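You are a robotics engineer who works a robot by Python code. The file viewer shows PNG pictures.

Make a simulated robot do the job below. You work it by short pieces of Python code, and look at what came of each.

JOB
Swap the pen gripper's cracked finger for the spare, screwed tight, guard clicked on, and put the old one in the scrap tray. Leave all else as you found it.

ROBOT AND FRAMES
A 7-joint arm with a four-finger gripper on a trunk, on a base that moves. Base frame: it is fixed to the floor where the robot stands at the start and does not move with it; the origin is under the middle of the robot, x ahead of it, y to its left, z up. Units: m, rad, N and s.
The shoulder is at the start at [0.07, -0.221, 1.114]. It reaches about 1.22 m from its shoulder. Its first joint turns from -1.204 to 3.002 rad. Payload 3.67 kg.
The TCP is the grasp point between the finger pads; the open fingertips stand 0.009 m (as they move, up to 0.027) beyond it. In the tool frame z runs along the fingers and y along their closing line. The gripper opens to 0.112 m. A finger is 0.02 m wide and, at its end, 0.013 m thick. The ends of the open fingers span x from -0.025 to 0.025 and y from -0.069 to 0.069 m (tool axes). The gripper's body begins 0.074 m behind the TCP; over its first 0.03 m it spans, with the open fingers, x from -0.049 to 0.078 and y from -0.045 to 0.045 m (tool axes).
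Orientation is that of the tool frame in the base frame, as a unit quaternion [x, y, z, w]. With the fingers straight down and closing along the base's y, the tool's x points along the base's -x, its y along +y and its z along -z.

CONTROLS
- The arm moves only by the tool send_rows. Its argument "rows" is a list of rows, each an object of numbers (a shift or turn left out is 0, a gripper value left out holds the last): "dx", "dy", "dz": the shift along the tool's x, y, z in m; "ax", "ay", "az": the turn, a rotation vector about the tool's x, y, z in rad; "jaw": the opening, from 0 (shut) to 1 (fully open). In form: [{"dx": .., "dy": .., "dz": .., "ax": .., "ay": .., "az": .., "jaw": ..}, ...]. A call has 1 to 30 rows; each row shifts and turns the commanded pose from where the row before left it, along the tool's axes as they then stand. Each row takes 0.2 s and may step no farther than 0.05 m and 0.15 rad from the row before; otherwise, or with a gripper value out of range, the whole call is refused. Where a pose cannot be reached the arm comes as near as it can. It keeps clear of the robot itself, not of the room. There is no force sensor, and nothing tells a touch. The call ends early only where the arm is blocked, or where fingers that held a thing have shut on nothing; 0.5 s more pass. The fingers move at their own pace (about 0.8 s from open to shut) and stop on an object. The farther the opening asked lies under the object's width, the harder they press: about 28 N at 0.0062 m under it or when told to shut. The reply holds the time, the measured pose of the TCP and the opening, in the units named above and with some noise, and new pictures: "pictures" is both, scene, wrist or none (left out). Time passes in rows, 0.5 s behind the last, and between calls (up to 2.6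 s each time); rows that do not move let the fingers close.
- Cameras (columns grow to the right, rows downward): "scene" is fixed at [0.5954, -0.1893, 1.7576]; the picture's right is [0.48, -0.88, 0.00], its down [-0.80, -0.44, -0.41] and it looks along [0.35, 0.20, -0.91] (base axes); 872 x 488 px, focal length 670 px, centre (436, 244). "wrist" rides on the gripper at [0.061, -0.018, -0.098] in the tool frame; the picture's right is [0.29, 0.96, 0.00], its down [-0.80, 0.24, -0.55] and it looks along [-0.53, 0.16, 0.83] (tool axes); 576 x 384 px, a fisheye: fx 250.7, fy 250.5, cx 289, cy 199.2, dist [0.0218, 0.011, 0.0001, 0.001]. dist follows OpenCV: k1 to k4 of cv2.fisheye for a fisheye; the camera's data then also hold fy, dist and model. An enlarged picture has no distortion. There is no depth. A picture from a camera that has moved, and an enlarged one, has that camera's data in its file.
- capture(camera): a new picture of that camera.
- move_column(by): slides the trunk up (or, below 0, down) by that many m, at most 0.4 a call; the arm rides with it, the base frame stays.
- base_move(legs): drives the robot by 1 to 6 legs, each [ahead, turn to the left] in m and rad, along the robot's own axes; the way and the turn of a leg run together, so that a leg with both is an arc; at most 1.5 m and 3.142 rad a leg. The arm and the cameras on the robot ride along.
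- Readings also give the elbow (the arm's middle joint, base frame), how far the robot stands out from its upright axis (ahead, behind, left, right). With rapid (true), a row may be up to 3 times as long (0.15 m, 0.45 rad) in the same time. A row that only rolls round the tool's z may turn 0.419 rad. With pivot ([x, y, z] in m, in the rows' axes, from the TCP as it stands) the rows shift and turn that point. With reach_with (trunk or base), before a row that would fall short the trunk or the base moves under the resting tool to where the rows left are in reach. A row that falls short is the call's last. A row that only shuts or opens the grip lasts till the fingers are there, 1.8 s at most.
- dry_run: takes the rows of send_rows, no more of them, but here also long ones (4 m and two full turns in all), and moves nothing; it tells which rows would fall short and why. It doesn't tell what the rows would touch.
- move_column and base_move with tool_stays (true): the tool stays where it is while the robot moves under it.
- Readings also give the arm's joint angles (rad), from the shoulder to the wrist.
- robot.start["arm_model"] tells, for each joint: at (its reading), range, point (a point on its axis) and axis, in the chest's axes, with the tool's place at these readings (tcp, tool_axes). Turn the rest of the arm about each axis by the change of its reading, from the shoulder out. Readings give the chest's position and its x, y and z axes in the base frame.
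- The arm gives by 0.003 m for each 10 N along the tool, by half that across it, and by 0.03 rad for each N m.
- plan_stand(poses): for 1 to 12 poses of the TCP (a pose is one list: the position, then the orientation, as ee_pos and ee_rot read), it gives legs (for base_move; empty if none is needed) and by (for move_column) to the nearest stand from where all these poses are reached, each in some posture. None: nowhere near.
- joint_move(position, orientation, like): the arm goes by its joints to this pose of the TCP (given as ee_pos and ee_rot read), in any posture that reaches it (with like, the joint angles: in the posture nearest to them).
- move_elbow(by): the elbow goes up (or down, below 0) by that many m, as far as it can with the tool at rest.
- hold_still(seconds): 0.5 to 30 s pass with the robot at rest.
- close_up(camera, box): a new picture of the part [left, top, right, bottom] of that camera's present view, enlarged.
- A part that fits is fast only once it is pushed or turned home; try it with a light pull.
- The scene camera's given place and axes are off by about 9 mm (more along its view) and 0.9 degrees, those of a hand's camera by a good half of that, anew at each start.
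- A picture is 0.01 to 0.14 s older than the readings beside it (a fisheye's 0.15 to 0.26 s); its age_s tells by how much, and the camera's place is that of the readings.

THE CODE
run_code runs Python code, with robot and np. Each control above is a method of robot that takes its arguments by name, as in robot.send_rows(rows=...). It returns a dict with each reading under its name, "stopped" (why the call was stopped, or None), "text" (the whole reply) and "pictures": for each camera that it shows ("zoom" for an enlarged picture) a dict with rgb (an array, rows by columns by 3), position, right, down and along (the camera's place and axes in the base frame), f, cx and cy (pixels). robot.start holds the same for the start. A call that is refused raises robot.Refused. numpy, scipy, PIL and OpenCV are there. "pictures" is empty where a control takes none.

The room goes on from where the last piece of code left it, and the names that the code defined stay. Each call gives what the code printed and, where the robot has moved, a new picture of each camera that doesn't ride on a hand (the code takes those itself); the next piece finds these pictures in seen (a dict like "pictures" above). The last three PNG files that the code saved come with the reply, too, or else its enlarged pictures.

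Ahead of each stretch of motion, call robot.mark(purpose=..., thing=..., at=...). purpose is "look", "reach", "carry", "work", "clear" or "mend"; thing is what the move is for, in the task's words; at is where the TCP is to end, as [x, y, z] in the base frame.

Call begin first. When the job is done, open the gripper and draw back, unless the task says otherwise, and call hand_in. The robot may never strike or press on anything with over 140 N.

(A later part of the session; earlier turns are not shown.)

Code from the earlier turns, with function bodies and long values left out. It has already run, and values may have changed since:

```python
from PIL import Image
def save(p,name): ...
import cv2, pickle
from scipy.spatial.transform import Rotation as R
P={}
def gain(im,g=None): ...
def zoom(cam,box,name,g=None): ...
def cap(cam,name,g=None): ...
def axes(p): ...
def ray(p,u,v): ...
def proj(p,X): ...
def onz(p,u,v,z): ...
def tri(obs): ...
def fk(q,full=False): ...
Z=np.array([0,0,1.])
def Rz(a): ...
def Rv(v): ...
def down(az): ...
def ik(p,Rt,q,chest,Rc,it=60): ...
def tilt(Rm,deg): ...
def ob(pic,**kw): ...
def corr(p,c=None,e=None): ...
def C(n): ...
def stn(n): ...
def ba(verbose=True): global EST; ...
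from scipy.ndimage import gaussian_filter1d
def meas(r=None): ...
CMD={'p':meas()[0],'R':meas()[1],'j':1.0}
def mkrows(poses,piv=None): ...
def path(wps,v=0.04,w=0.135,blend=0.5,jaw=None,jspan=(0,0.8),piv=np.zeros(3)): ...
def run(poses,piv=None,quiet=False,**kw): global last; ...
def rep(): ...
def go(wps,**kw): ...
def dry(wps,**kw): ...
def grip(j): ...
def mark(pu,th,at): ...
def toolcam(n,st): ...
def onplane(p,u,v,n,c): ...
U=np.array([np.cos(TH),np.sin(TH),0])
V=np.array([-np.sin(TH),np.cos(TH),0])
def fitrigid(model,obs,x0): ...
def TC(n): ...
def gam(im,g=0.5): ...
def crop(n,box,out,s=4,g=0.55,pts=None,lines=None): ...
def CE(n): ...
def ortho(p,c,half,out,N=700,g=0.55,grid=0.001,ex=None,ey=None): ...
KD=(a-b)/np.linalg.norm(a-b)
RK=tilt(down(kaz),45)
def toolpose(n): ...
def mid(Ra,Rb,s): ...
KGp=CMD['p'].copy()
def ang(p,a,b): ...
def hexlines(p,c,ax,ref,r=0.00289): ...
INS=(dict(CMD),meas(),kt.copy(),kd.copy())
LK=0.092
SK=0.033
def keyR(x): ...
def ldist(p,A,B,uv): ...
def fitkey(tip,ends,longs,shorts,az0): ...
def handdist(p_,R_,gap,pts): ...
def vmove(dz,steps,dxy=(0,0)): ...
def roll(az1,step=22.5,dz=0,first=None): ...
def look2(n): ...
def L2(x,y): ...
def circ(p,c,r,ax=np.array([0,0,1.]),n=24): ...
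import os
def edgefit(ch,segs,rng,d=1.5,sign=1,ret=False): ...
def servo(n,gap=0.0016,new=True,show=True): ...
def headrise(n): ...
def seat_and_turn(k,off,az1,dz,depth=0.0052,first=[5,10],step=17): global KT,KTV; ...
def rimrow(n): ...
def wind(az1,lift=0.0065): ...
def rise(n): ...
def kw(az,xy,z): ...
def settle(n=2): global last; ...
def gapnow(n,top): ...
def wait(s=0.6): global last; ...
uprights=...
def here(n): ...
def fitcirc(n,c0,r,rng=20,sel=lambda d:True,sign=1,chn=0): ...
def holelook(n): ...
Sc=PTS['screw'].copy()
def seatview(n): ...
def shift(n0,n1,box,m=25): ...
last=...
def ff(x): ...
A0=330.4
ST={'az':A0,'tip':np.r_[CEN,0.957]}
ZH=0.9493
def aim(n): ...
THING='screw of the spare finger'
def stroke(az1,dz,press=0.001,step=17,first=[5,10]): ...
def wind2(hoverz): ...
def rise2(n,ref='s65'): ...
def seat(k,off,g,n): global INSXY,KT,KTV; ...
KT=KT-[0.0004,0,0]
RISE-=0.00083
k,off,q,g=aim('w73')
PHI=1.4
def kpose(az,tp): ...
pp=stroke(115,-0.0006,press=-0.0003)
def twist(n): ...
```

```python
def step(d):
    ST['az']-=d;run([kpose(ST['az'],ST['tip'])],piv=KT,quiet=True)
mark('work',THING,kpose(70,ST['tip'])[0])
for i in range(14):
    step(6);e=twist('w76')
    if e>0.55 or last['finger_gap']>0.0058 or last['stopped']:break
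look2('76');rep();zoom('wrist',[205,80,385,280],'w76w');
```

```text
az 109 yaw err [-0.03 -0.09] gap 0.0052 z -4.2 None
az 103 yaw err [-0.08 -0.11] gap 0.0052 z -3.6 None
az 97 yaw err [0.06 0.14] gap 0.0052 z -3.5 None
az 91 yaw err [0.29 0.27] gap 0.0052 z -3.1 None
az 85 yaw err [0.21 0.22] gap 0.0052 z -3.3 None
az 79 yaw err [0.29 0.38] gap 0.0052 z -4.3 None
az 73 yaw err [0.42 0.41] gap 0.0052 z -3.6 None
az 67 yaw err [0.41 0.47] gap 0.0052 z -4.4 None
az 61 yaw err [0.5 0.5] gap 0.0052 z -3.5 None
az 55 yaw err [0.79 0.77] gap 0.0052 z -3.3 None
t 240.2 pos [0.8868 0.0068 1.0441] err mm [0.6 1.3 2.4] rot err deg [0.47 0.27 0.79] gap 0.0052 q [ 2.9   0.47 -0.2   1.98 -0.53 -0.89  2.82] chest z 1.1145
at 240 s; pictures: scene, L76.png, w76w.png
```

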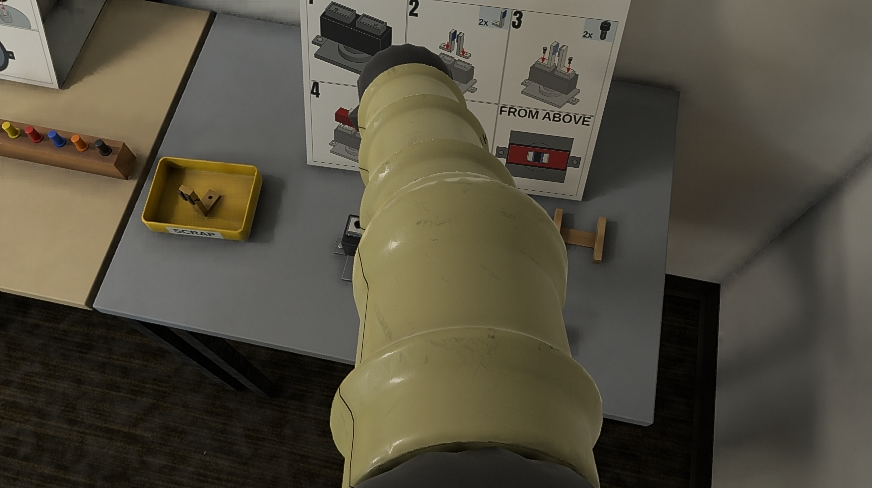

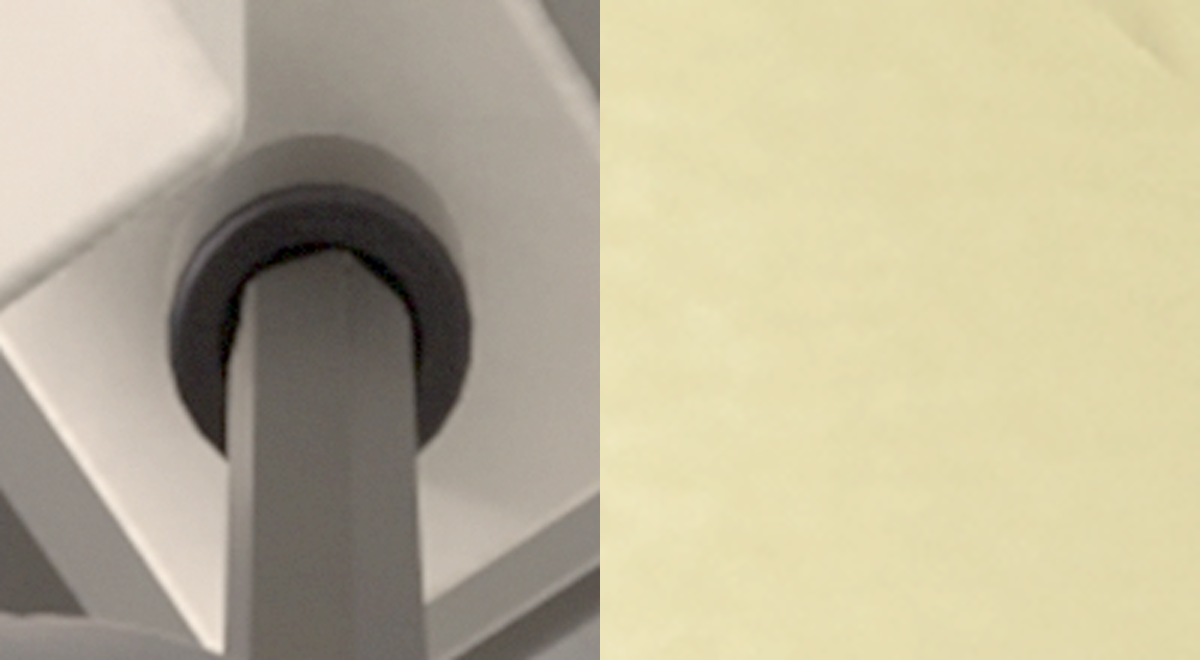

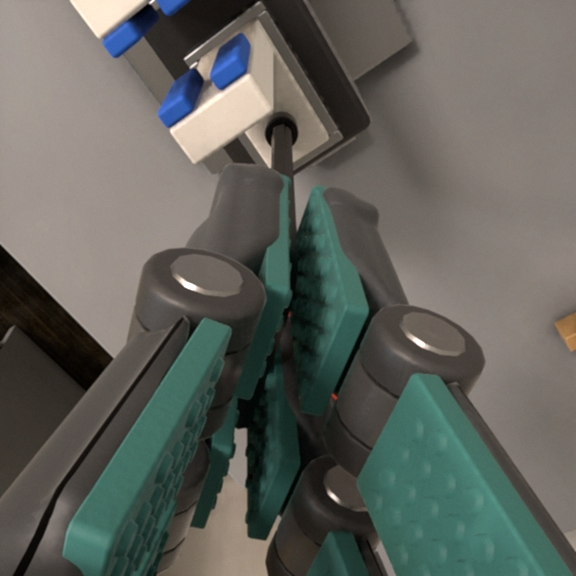

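```python
def facets(n):
    im=P[n]['rgb'].astype(float).mean(2);return gaussian_filter1d(im[360:395,250:345].mean(0),0.5)
rows=[P['w75']['rgb'][250:400,230:365],P['w76']['rgb'][250:400,230:365]]
for i in range(3):
    step(3);e=twist('w77');rows.append(P['w77']['rgb'][250:400,230:365])
    if e>1.4 or last['finger_gap']>0.006 or last['stopped']:break
Image.fromarray(cv2.resize(gain(gam(np.hstack(rows),0.6)),None,fx=2.2,fy=2.2,interpolation=cv2.INTER_CUBIC)).save('a.png');rep();zoom('wrist',[205,80,385,280],'w77w');
```

```text
az 52 yaw err [0.61 0.84] gap 0.0052 z -3.5 None
az 49 yaw err [0.79 0.92] gap 0.0052 z -2.8 None
az 46 yaw err [1.18 1.09] gap 0.0052 z -2.3 None
t 241.8 pos [0.8847 0.0075 1.0452] err mm [-0.   0.7  3.5] rot err deg [0.27 0.21 1.18] gap 0.0052 q [ 2.87  0.38 -0.26  1.98 -0.38 -0.85  2.85] chest z 1.1143
at 242 s; pictures: scene, a.png, w77w.png
```

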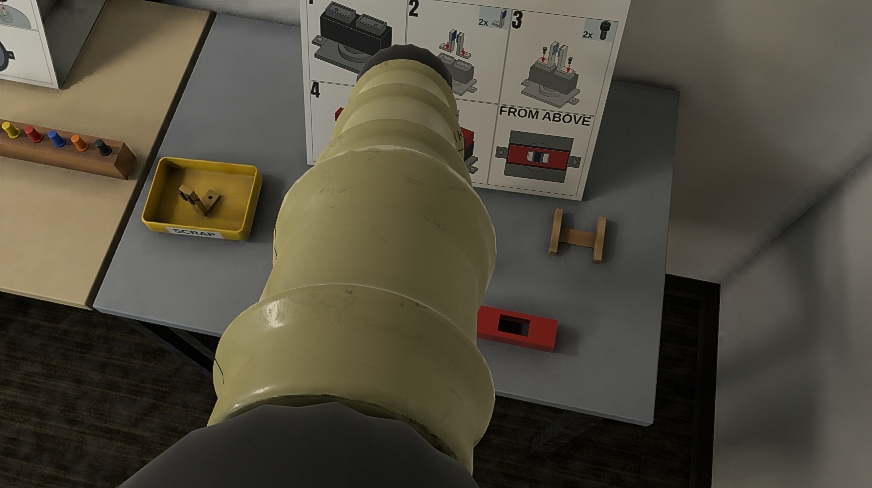

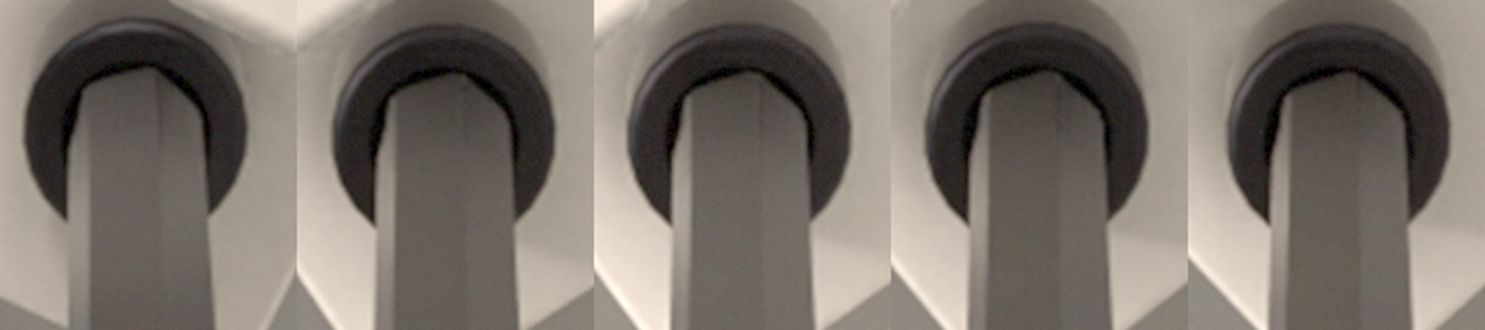

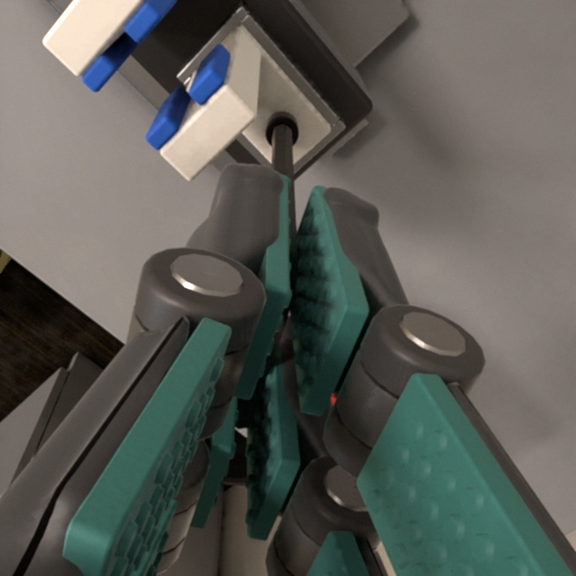

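```python
for i in range(2):
    wait(1.0);twist('w78')
print(np.degrees(R.from_matrix(toolpose('w21')[1]@down(33.5).T).as_rotvec()),np.degrees(R.from_matrix(toolpose('w20')[1]@down(17.5).T).as_rotvec()))
ims=[]
for i in range(8):
    zoom('wrist',[260,85,325,150],'tmp');ims.append(P['tmp']['rgb'][240:380,230:365].astype(float))
os.remove('tmp.png')
m=np.mean(ims,0);Image.fromarray(cv2.resize(np.clip(255*(m/90)**0.6,0,255).astype(np.uint8),None,fx=6,fy=6,interpolation=cv2.INTER_CUBIC)).save('a.png')
```

```text
t 242.8 pos [0.8847 0.0075 1.0452] err mm [-0.   0.7  3.5] rot err deg [0.27 0.21 1.02] gap 0.0052 q [ 2.87  0.38 -0.26  1.98 -0.38 -0.85  2.85] chest z 1.1143
az 46 yaw err [1.02 1.04] gap 0.0052 z -2.3 None
t 243.8 pos [0.8847 0.0075 1.0452] err mm [-0.   0.7  3.5] rot err deg [0.27 0.21 1.02] gap 0.0052 q [ 2.87  0.38 -0.26  1.98 -0.38 -0.85  2.85] chest z 1.1143
az 46 yaw err [1.02 1.01] gap 0.0052 z -2.3 None
[0.1367 0.2013 0.0763] [-0.0586 -0.0572 -0.1171]
at 244 s; pictures: scene, a.png
```

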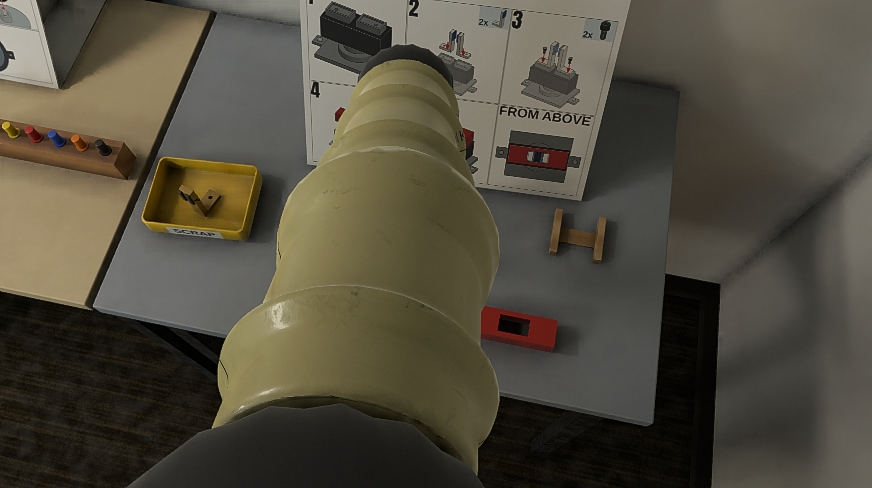

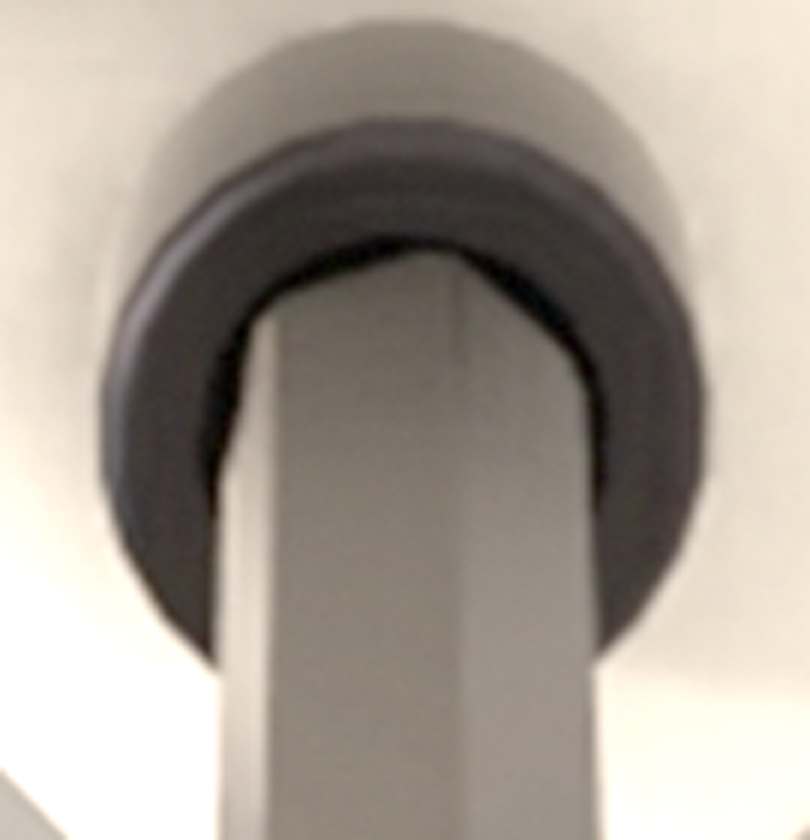

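```python
rows=[P['w78']['rgb'][250:400,230:365]];prev=1.03
for i in range(5):
    step(4);e=twist('w79');rows.append(P['w79']['rgb'][250:400,230:365])
    if e>2.2 or e<prev-0.35 or last['finger_gap']>0.0060 or last['stopped']:break
    prev=e
Image.fromarray(cv2.resize(gain(gam(np.hstack(rows),0.6)),None,fx=1.9,fy=1.9,interpolation=cv2.INTER_CUBIC)).save('a.png');rep();zoom('wrist',[205,80,385,280],'w79w');
```

```text
az 42 yaw err [0.56 0.83] gap 0.0052 z -4.1 None
az 38 yaw err [1.01 1.04] gap 0.0055 z -3.0 None
az 34 yaw err [0.91 0.96] gap 0.0055 z -3.6 None
az 30 yaw err [1.1 1.2] gap 0.0055 z -2.9 None
az 26 yaw err [1.29 1.47] gap 0.0055 z -3.2 None
t 246.7 pos [0.8827 0.0118 1.0448] err mm [0.4 1.6 3.1] rot err deg [ 0.37 -0.14  1.29] gap 0.0055 q [ 2.82  0.21 -0.37  1.99 -0.1  -0.8   2.94] chest z 1.1149
at 247 s; pictures: scene, a.png, w79w.png
```

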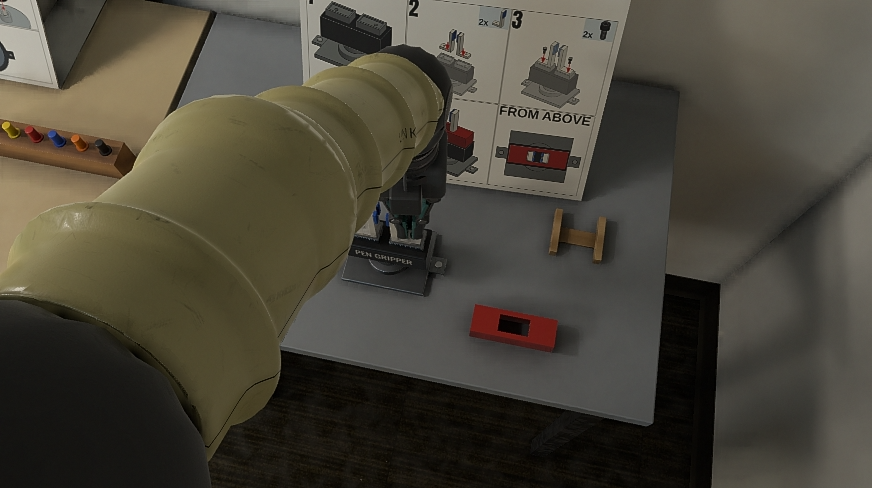

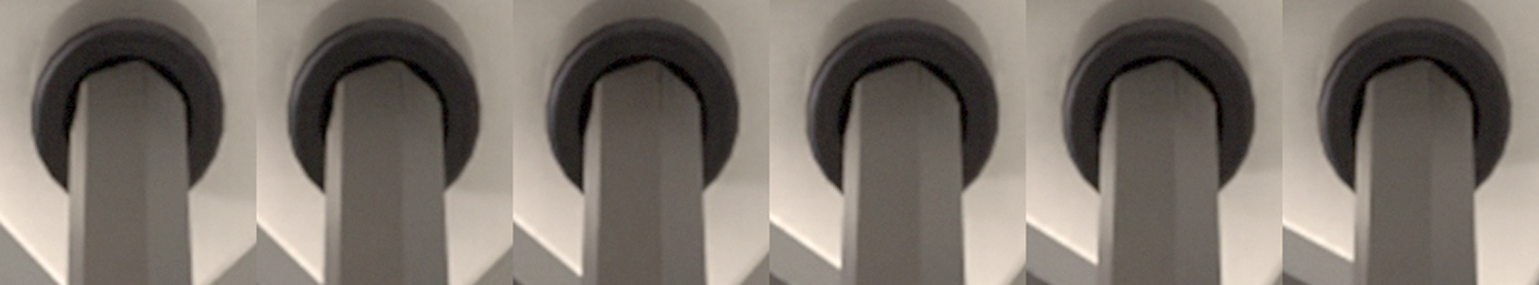

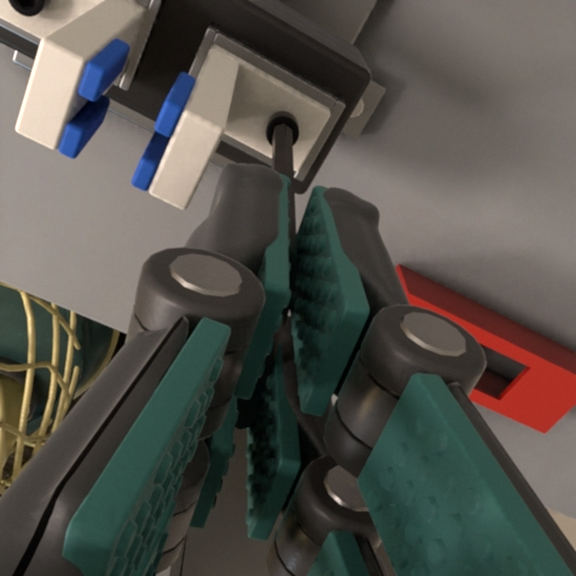

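```python
rows=[P['w79']['rgb'][250:400,230:365]];prev=1.3
mark('work',THING,kpose(8,ST['tip'])[0])
for i in range(5):
    step(4);e=twist('w80');rows.append(P['w80']['rgb'][250:400,230:365])
    if e>2.3 or e<prev-0.5 or last['finger_gap']>0.0068 or last['stopped']:break
    prev=e
Image.fromarray(cv2.resize(gain(gam(np.hstack(rows),0.6)),None,fx=1.9,fy=1.9,interpolation=cv2.INTER_CUBIC)).save('a.png');rep();zoom('wrist',[205,80,385,280],'w80w');
```

```text
az 22 yaw err [1.43 1.39] gap 0.0055 z -3.5 None
az 18 yaw err [1.34 1.38] gap 0.0055 z -3.4 None
az 14 yaw err [1.74 1.63] gap 0.0063 z -3.2 None
az 10 yaw err [1.7  1.79] gap 0.0063 z -3.4 None
az 6 yaw err [1.79 1.88] gap 0.0063 z -3.7 None
t 249.6 pos [0.8806 0.0155 1.0444] err mm [-0.5  1.3  2.7] rot err deg [0.31 0.22 1.79] gap 0.0063 q [ 2.74  0.04 -0.5   1.99  0.23 -0.82  2.99] chest z 1.1154
at 250 s; pictures: scene, a.png, w80w.png
```

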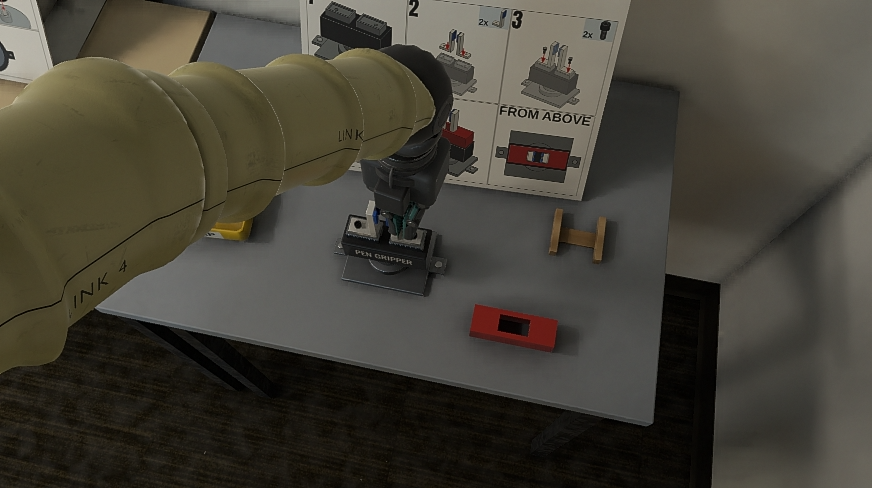

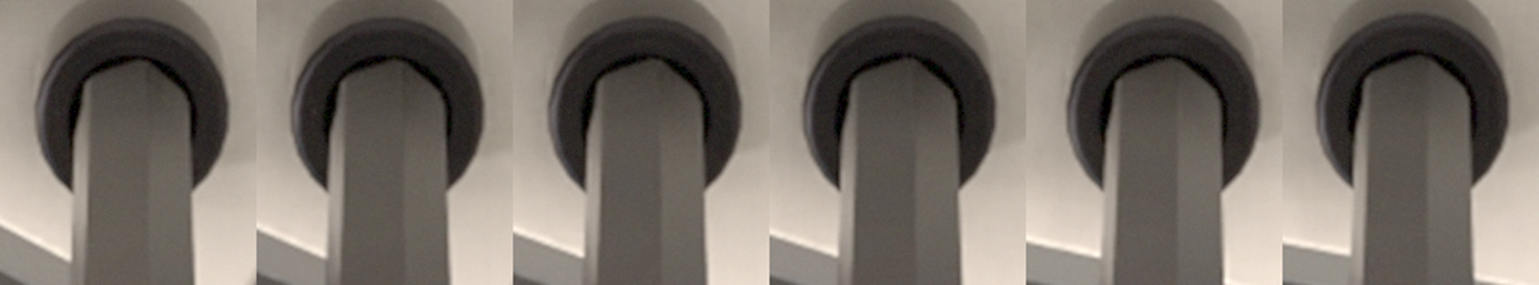

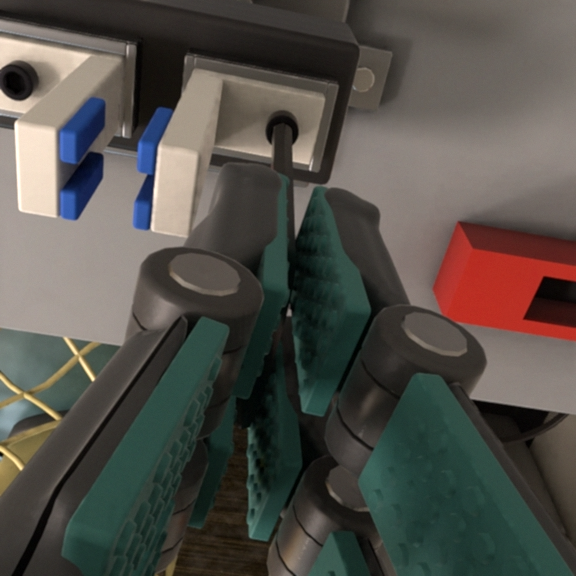

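```python
mark('clear',THING,kpose(15,ST['tip'])[0])
pp=[kpose(a,ST['tip']) for a in (9,12,15)];ST['az']=15;run(pp,piv=KT);wait(0.5);twist('w81');look2('81')
```

```text
t 250.6 pos [0.8812 0.0135 1.0446] err mm [-0.2  1.1  2.9] rot err deg [-0.19  0.19  0.18] gap 0.0051 q [ 2.71 -0.   -0.53  1.98  0.28 -0.83  2.82] chest z 1.1135
t 251.1 pos [0.8811 0.0134 1.0447] err mm [-0.3  1.   3. ] rot err deg [-0.19  0.19  0.18] gap 0.0051 q [ 2.71 -0.   -0.53  1.99  0.28 -0.83  2.82] chest z 1.1135
az 15 yaw err [0.18 0.11] gap 0.0051 z -2.8 None
at 251 s; pictures: scene, L81.png
```

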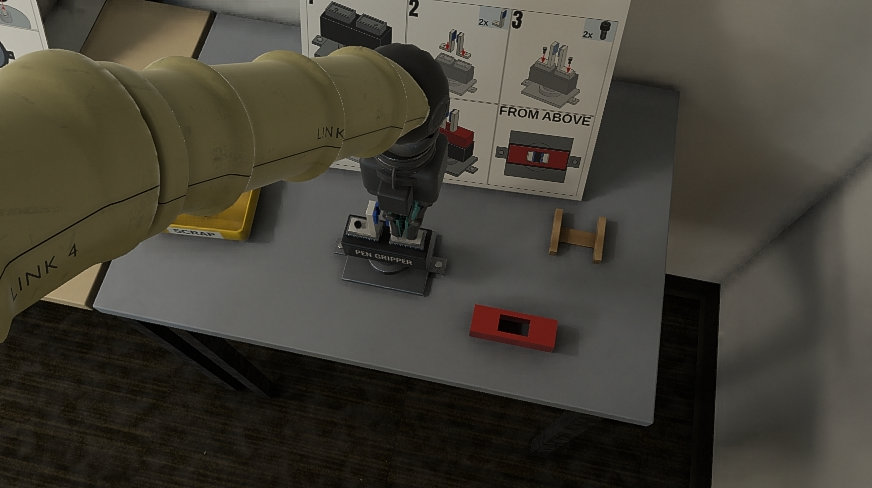

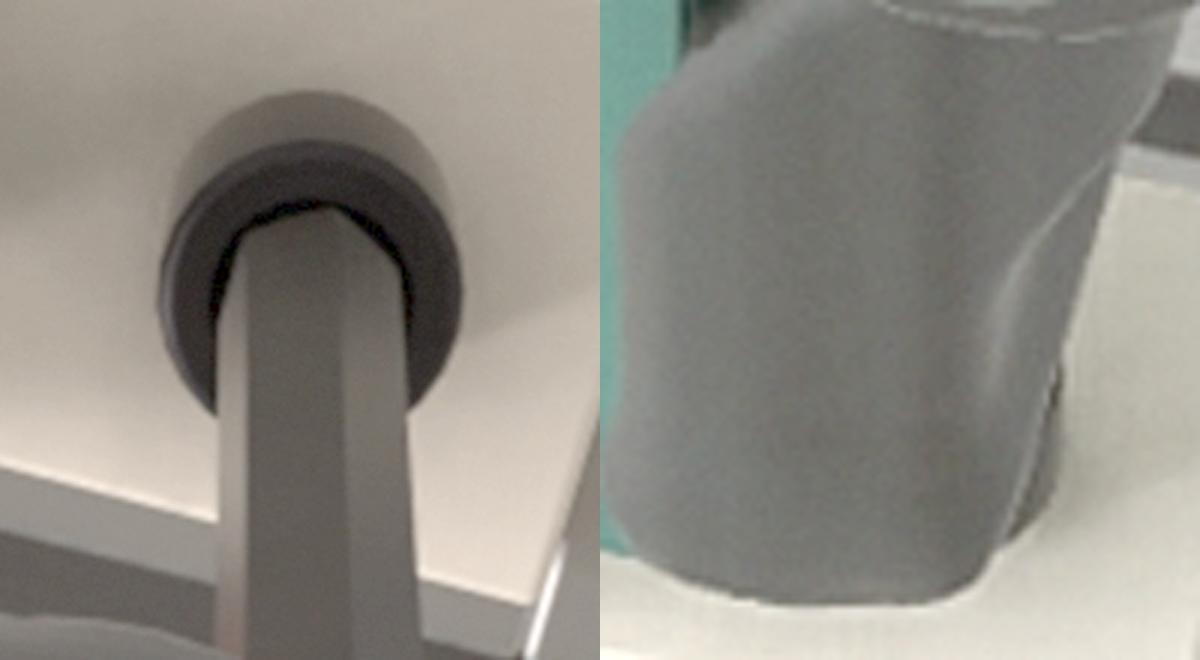

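```python
mark('clear','hex key',CMD['p']+0.04*Z)
run([(CMD['p'],CMD['R'],j) for j in (0.12,0.29)]);wait(0.8)
zoom('wrist',[205,80,385,280],'w82');zoom('scene',[345,160,475,275],'s82');print(here('w82')-CMD['p'])
```

```text
t 252.1 pos [0.8807 0.0127 1.0455] err mm [-0.7  0.3  3.8] rot err deg [0.25 0.37 0.06] gap 0.0329 q [ 2.72  0.   -0.53  1.98  0.28 -0.83  2.82] chest z 1.1135
t 252.9 pos [0.8806 0.0126 1.0455] err mm [-0.8  0.2  3.8] rot err deg [0.25 0.37 0.06] gap 0.0329 q [ 2.72  0.   -0.53  1.98  0.28 -0.83  2.82] chest z 1.1135
[-0.0009  0.0002  0.0036]
at 253 s; pictures: scene, w82.png, s82.png
```

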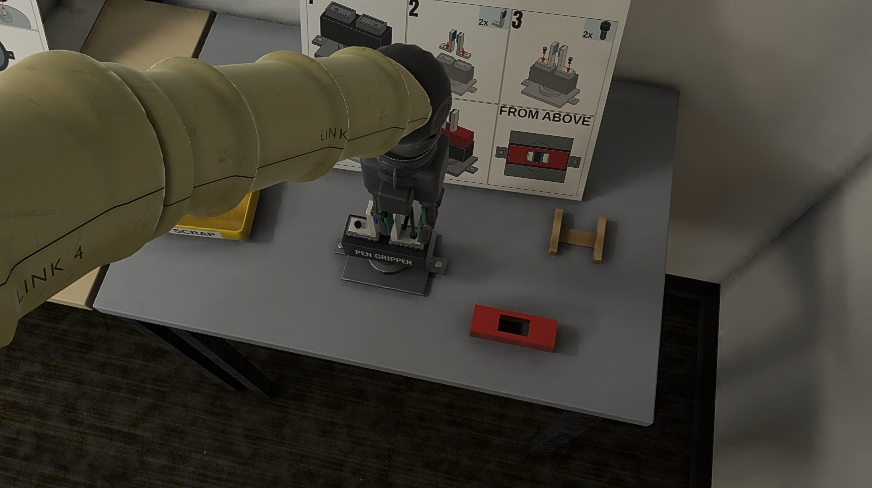

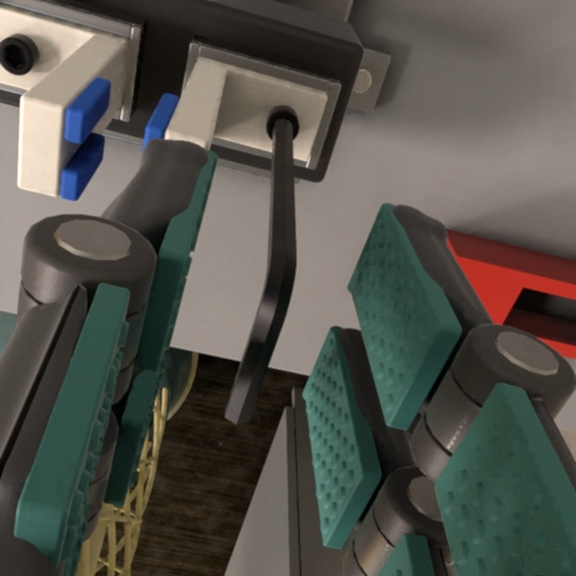

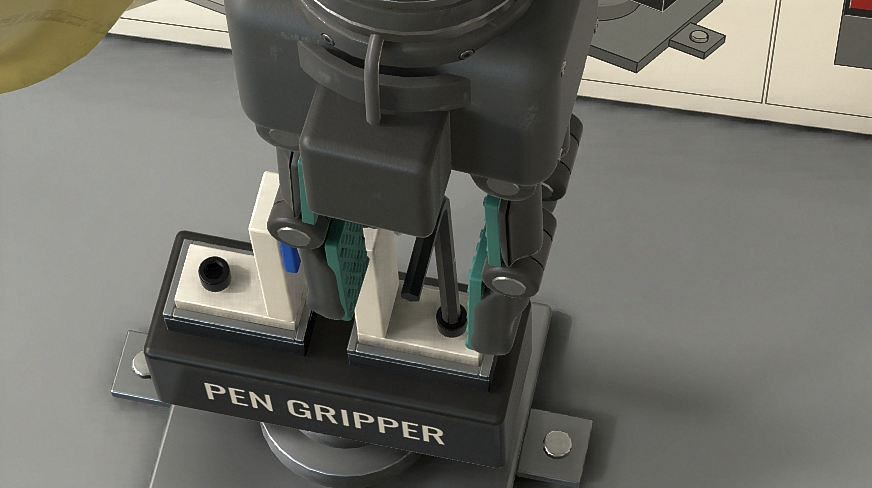

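```python
CMD['p']=CMD['p']+[-0.0006,0.0003,0.0033]
tip=Sc-0.0036*Z
K=fitkey(tip,[(C('s82'),(411,295)),(C('w82'),(236,415))],[(C('s82'),(446,250)),(C('w82'),(284.5,220))],[(C('s82'),(423,245)),(C('w82'),(270,320))],195)
print(K,tip+LK*K[:,2])
ktI,kdI=INS[2],INS[3]
def slant(K):
    y=K[:,0];z0=-K[:,2];x0=np.cross(y,z0);return tilt(np.array([x0,y,z0]).T,-45)
RG=slant(K);pG=tip-RG@ktI;print(pG,RG[:,2])
keypts=np.array([tip+K[:,2]*s for s in np.linspace(0,LK,24)]+[tip+LK*K[:,2]+K[:,0]*s for s in np.linspace(0,SK,10)])
sv=dict(CMD)
up=CMD['p']+0.04*Z-0.002*V
pa=path([(up,down(15))],v=0.02)
pa+=[(up,down(a),None) for a in (27,48,70,92,114,136,158,180,195)]
CMD['p'],CMD['R']=pa[-1][:2]
pre=pG-0.025*RG[:,2]-0.012*V
pb=path([(Sc*[1,1,0]-0.035*V-0.005*U+1.075*Z,tilt(down(268),-25)),(pre,RG)],v=0.02,w=0.13)
CMD.update(sv);pp=pa+pb
print([round(float(handdist(a,b,0.032,keypts)),3) for a,b,_ in pp],min(handdist(a,b,0.032,uprights) for a,b,_ in pp+[(pG,RG,0)]),len(pp))
print(robot.dry_run(rows=mkrows(pp+[(pG,RG,None)]))['text'])
```

```text
res [ 0.7 -0.4 -1.7 -1.  -1.1 -2.4  3.6 -0.1] deg [  0.3288  -0.3451 194.4186]
[[-0.9685  0.249  -0.006 ]
 [-0.249  -0.9685 -0.0057]
 [-0.0073 -0.0041  1.    ]] [0.8918 0.0156 1.0374]
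[ 0.899  -0.0096  1.0124] [-0.1718  0.6889 -0.7042]
[0.015, 0.018, 0.024, 0.022, 0.02, 0.02, 0.02, 0.02, 0.02, 0.02, 0.023, 0.024, 0.022, 0.018, 0.016, 0.015, 0.014, 0.014, 0.013, 0.014, 0.015, 0.016, 0.016, 0.011, 0.008, 0.013, 0.019] 0.00923711597933657 27
every row is in reach
at 253 s; pictures: scene
```

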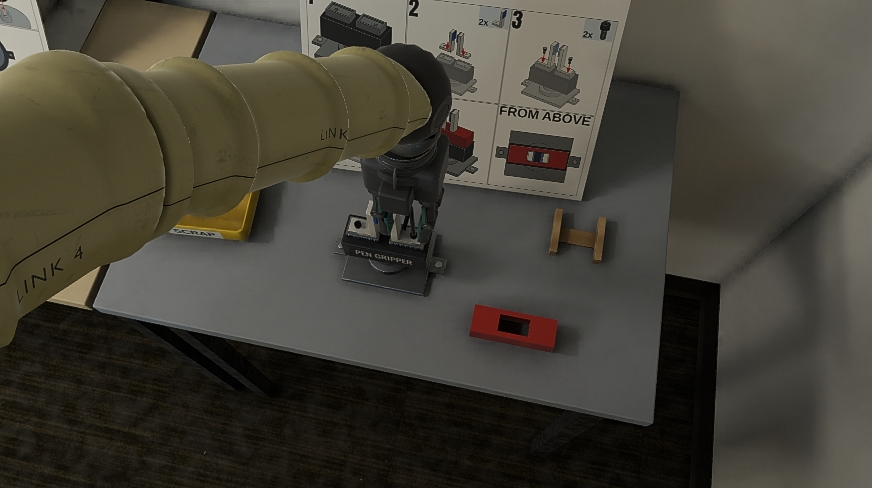

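```python
CMD['p'],CMD['R']=pa[-1][:2]
pre=pG-0.02*RG[:,2]-0.016*V
pb=path([(Sc*[1,1,0]-0.047*V-0.003*U+1.075*Z,tilt(down(268),-25)),(pre,RG)],v=0.016,w=0.125)
CMD.update(sv);pp=pa+pb
print(min(handdist(a,b,0.032,keypts) for a,b,_ in pp),len(pp))
mark('reach','hex key',pG);run(pp);print(last['chest axes'][2]);wait(1.0);print(last['chest axes'][2],last['elbow'])
zoom('wrist',[215,60,395,280],'w83');zoom('scene',[345,160,475,275],'s83');print(here('w83')-CMD['p'])
```

```text
0.011130202310045117 28
t 258.8 pos [ 0.9069 -0.0381  1.0263] err mm [-0.3  0.6 -0.2] rot err deg [0.08 0.11 0.07] gap 0.0329 q [ 2.93  0.67 -0.52  1.89  0.38 -0.98 -2.13] chest z 1.1143
[0.0012, -0.0006, 1.0]
t 259.8 pos [ 0.9068 -0.0395  1.0255] err mm [-0.4 -0.8 -1. ] rot err deg [ 0.15  0.11 -0.12] gap 0.0329 q [ 2.93  0.66 -0.52  1.89  0.38 -0.98 -2.13] chest z 1.1137
[0.0006, -0.0005, 1.0] [0.5973, -0.3026, 1.4934]
[-0.0009 -0.0007 -0.001 ]
at 260 s; pictures: scene, w83.png, s83.png
```

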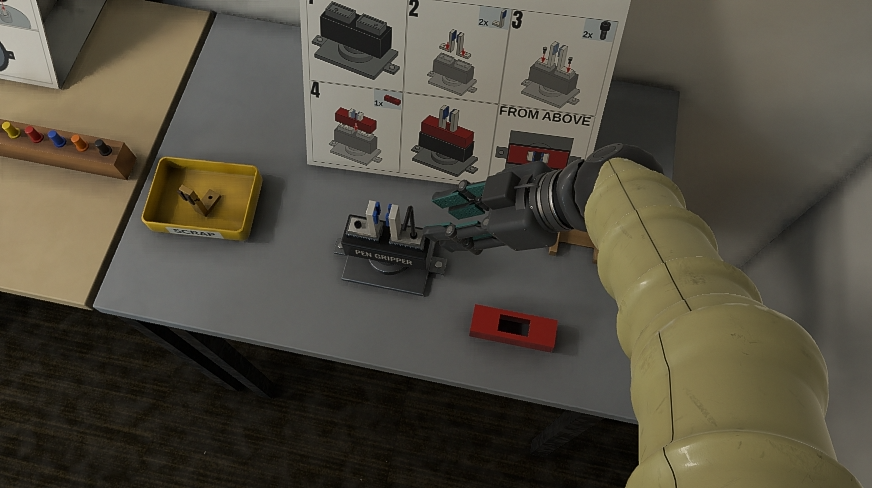

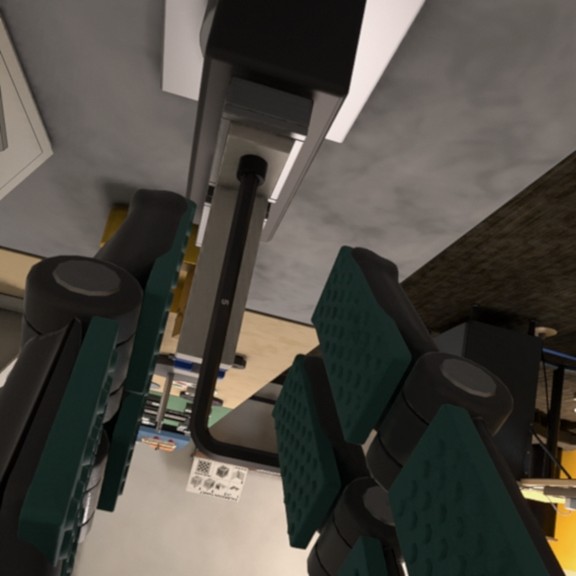

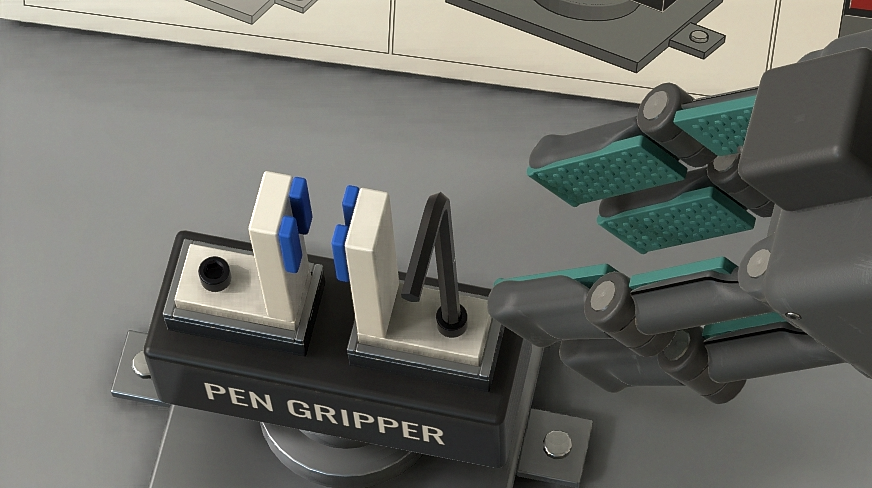

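```python
K=fitkey(tip,[(C('s83'),(411,295)),(C('w82'),(236,415))],[(C('s83'),(446,250)),(C('w83'),(204,400)),(C('w82'),(284.5,220))],[(C('s83'),(423,245)),(C('w82'),(270,320)),(C('w83'),(260,459))],195)
RG=slant(K);pG=tip-RG@np.array([ktI[0],0,ktI[2]])
CMD['p']=CMD['p']+[-0.0006,-0.0003,-0.0007]
mark('reach','hex key',pG)
pp=path([(pG-0.012*V,RG),(pG,RG)],v=0.01,jaw=0.16);print(min(handdist(a,b,0.018,keypts) for a,b,_ in pp))
run(pp);wait(0.6)
zoom('wrist',[215,60,395,280],'w84');zoom('scene',[345,160,475,275],'s84');print(here('w84')-CMD['p'])
tc=TC('w84');k0=np.array([ktI[0],0,ktI[2]])
crop('w84',[150,100,400,560],'a',2,lines=[(proj(tc,k0),proj(tc,k0-LK*kdI))],pts=[proj(tc,k0-0.0036*kdI),proj(tc,k0-0.047*kdI)])
```

```text
res [ 0.6  0.7 -1.9 -0.3 -1.1 -1.1 -2.6  3.8  0.1 -4.1] deg [  0.4043  -0.5117 194.3776]
0.008609424163917488
t 261.3 pos [ 0.8975 -0.0086  1.0119] err mm [-0.8  1.2 -0.5] rot err deg [0.   0.28 0.11] gap 0.0174 q [ 2.86  0.61 -0.5   1.92  0.5  -0.96 -2.2 ] chest z 1.1133
t 261.9 pos [ 0.8977 -0.0086  1.012 ] err mm [-0.6  1.2 -0.4] rot err deg [0.   0.28 0.11] gap 0.0174 q [ 2.86  0.61 -0.5   1.92  0.5  -0.96 -2.2 ] chest z 1.1133
[0.0007 0.0008 0.0003]
at 262 s; pictures: scene, w84.png, s84.png, a.png
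```

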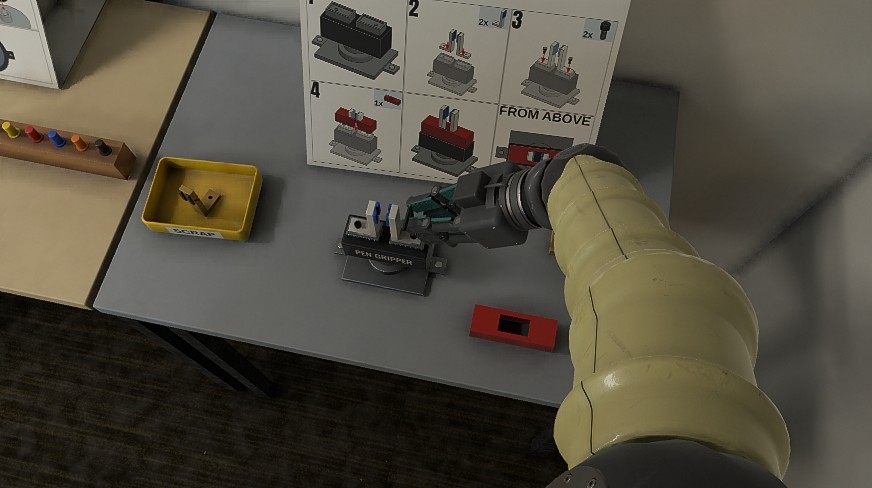

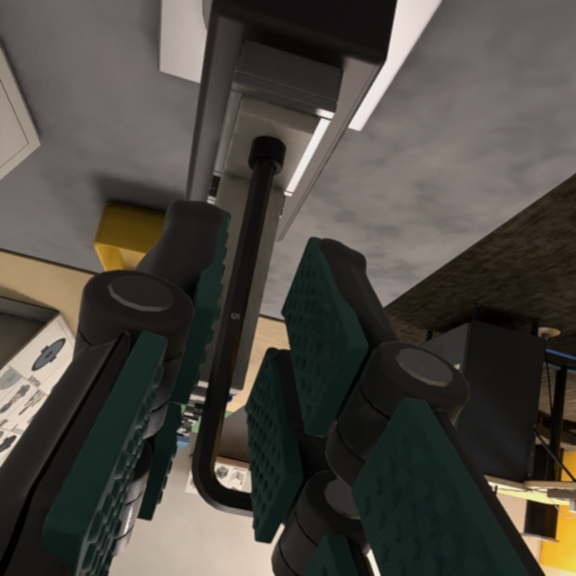

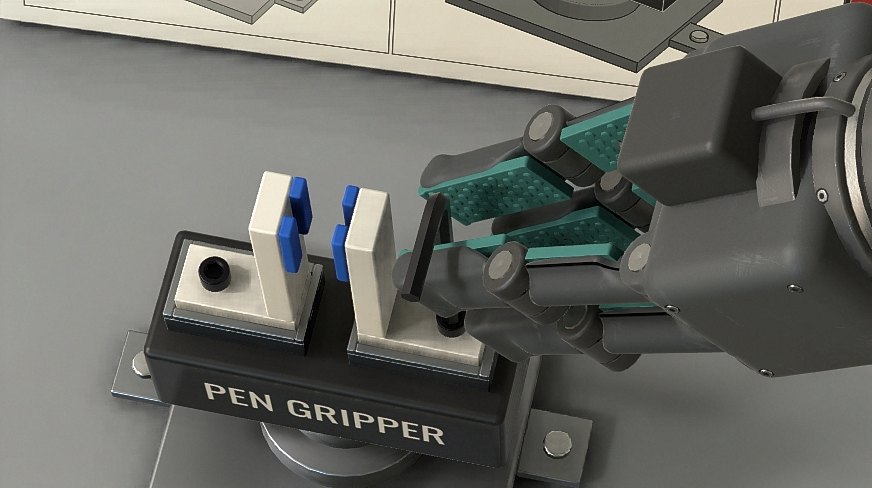

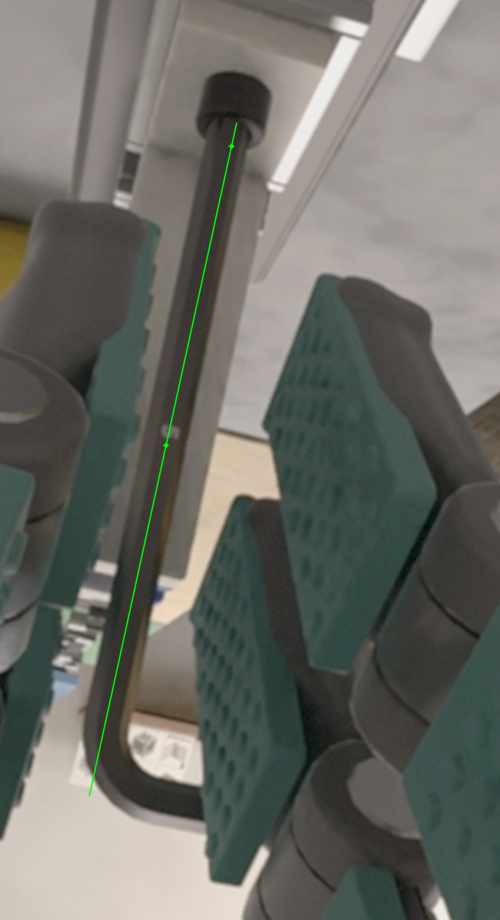

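```python
mark('reach','hex key',CMD['p'])
p1=CMD['p']+0.0004*RG[:,1]
run([(p1,RG,0.115),(p1,RG,0.0)]);zoom('wrist',[215,85,395,265],'w85a');print(here('w85a'))
mark('carry','hex key',p1+0.02*Z)
go([(p1+0.02*Z-0.002*V,None)],v=0.007);wait(0.5)
zoom('wrist',[275,60,340,125],'w85');zoom('scene',[345,160,475,275],'s85');zoom('wrist',[215,85,395,265],'w85w');print(here('w85')-CMD['p'])
```

```text
t 262.8 pos [ 0.8978 -0.009   1.0118] err mm [-0.1  0.9 -0.6] rot err deg [-0.11  0.31  0.21] gap 0.0065 q [ 2.86  0.61 -0.5   1.92  0.5  -0.96 -2.2 ] chest z 1.1133
[ 0.8991 -0.0094  1.0125]
t 264.0 pos [ 0.8998 -0.011   1.0326] err mm [1.3 0.8 0.2] rot err deg [-0.02  0.43  0.17] gap 0.0065 q [ 2.86  0.55 -0.54  1.91  0.56 -1.01 -2.24] chest z 1.1132
t 264.5 pos [ 0.8999 -0.0112  1.0326] err mm [1.4 0.6 0.2] rot err deg [-0.02  0.43  0.17] gap 0.0065 q [ 2.86  0.55 -0.53  1.91  0.56 -1.01 -2.24] chest z 1.1133
[0.0012 0.0001 0.0002]
at 265 s; pictures: scene, w85.png, s85.png, w85w.png
```

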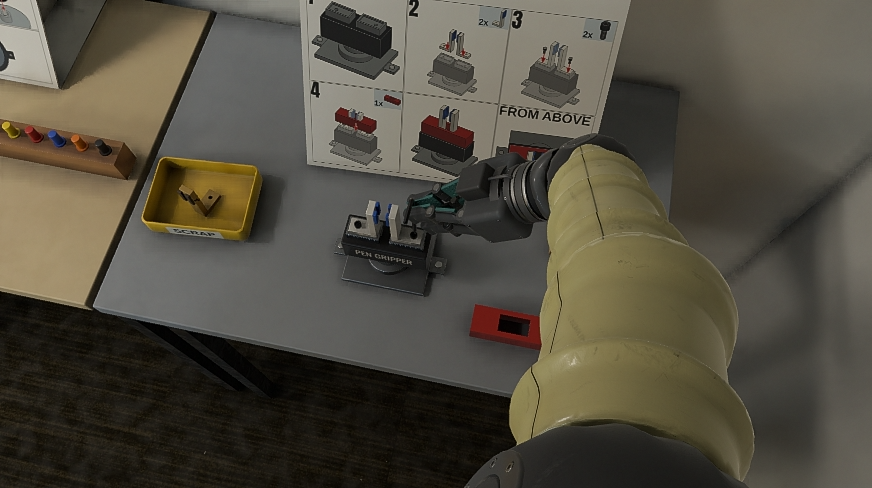

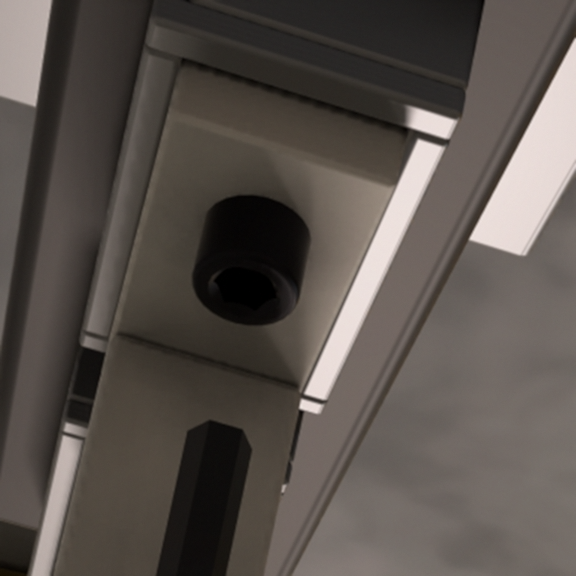

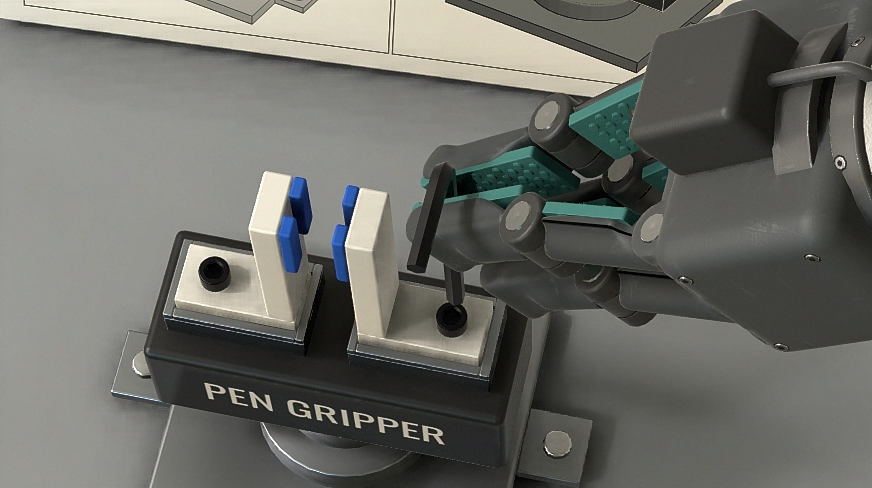

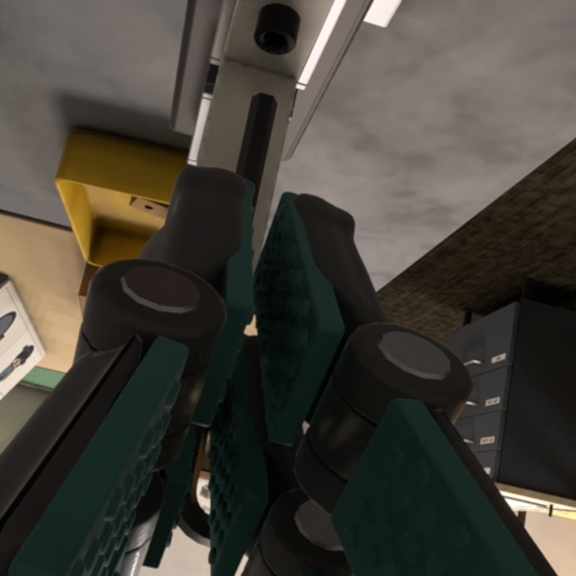

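```python
CMD['p']=CMD['p']+[0.0008,0.0005,0.0]
pR=KGp-0.0008*KD;hov=pR+0.02*Z
rl=lambda a:RG@Rv([0,0,np.radians(a)])
p0=CMD['p'].copy()
w=[(p0-0.04*V+0.008*U,rl(35)),(p0*0.45+hov*0.55+0.025*Z,rl(105)),(hov+0.022*Z,rl(168)),(hov,RK)]
pp=path(w[:3],v=0.014,w=0.125,blend=1.0)
sv=dict(CMD);CMD['p'],CMD['R']=pp[-1][:2];pp+=path(w[3:],v=0.006,w=0.05);CMD.update(sv)
print(len(pp),[np.round(a+b@ktI,3).tolist() for a,b,_ in pp[::2]])
print(robot.dry_run(rows=mkrows(pp)[:30])['text'])
mark('carry','hex key',pR);run(pp);print(last['chest axes'][2]);wait(1.5);print(last['chest axes'][2],last['elbow'])
zoom('wrist',[215,85,395,265],'w86');zoom('scene',[525,170,680,275],'s86');print(here('w86')-CMD['p'])
```

```text
30 [[0.893, 0.01, 0.965], [0.894, -0.005, 0.966], [0.896, -0.019, 0.968], [0.899, -0.029, 0.965], [0.904, -0.039, 0.961], [0.911, -0.047, 0.958], [0.919, -0.054, 0.955], [0.929, -0.061, 0.951], [0.942, -0.072, 0.945], [0.957, -0.084, 0.937], [0.974, -0.097, 0.928], [0.992, -0.11, 0.918], [1.007, -0.121, 0.91], [1.007, -0.121, 0.901], [1.008, -0.12, 0.89]]
every row is in reach
t 270.8 pos [ 1.0283 -0.1849  0.9119] err mm [ 0.1 -0.6 -2.1] rot err deg [0.22 0.55 0.24] gap 0.0065 q [ 2.15  0.46 -0.93  1.43  1.07 -1.63  0.38] chest z 1.1146
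[0.0009, -0.0005, 1.0]
t 272.3 pos [ 1.0282 -0.1848  0.9136] err mm [-0.  -0.5 -0.4] rot err deg [0.26 0.34 0.32] gap 0.0065 q [ 2.15  0.46 -0.93  1.43  1.07 -1.63  0.38] chest z 1.1146
[0.0008, -0.0005, 1.0] [0.7756, -0.0784, 1.3413]
[-0.0007 -0.0006 -0.0009]
at 272 s; pictures: scene, w86.png, s86.png
```

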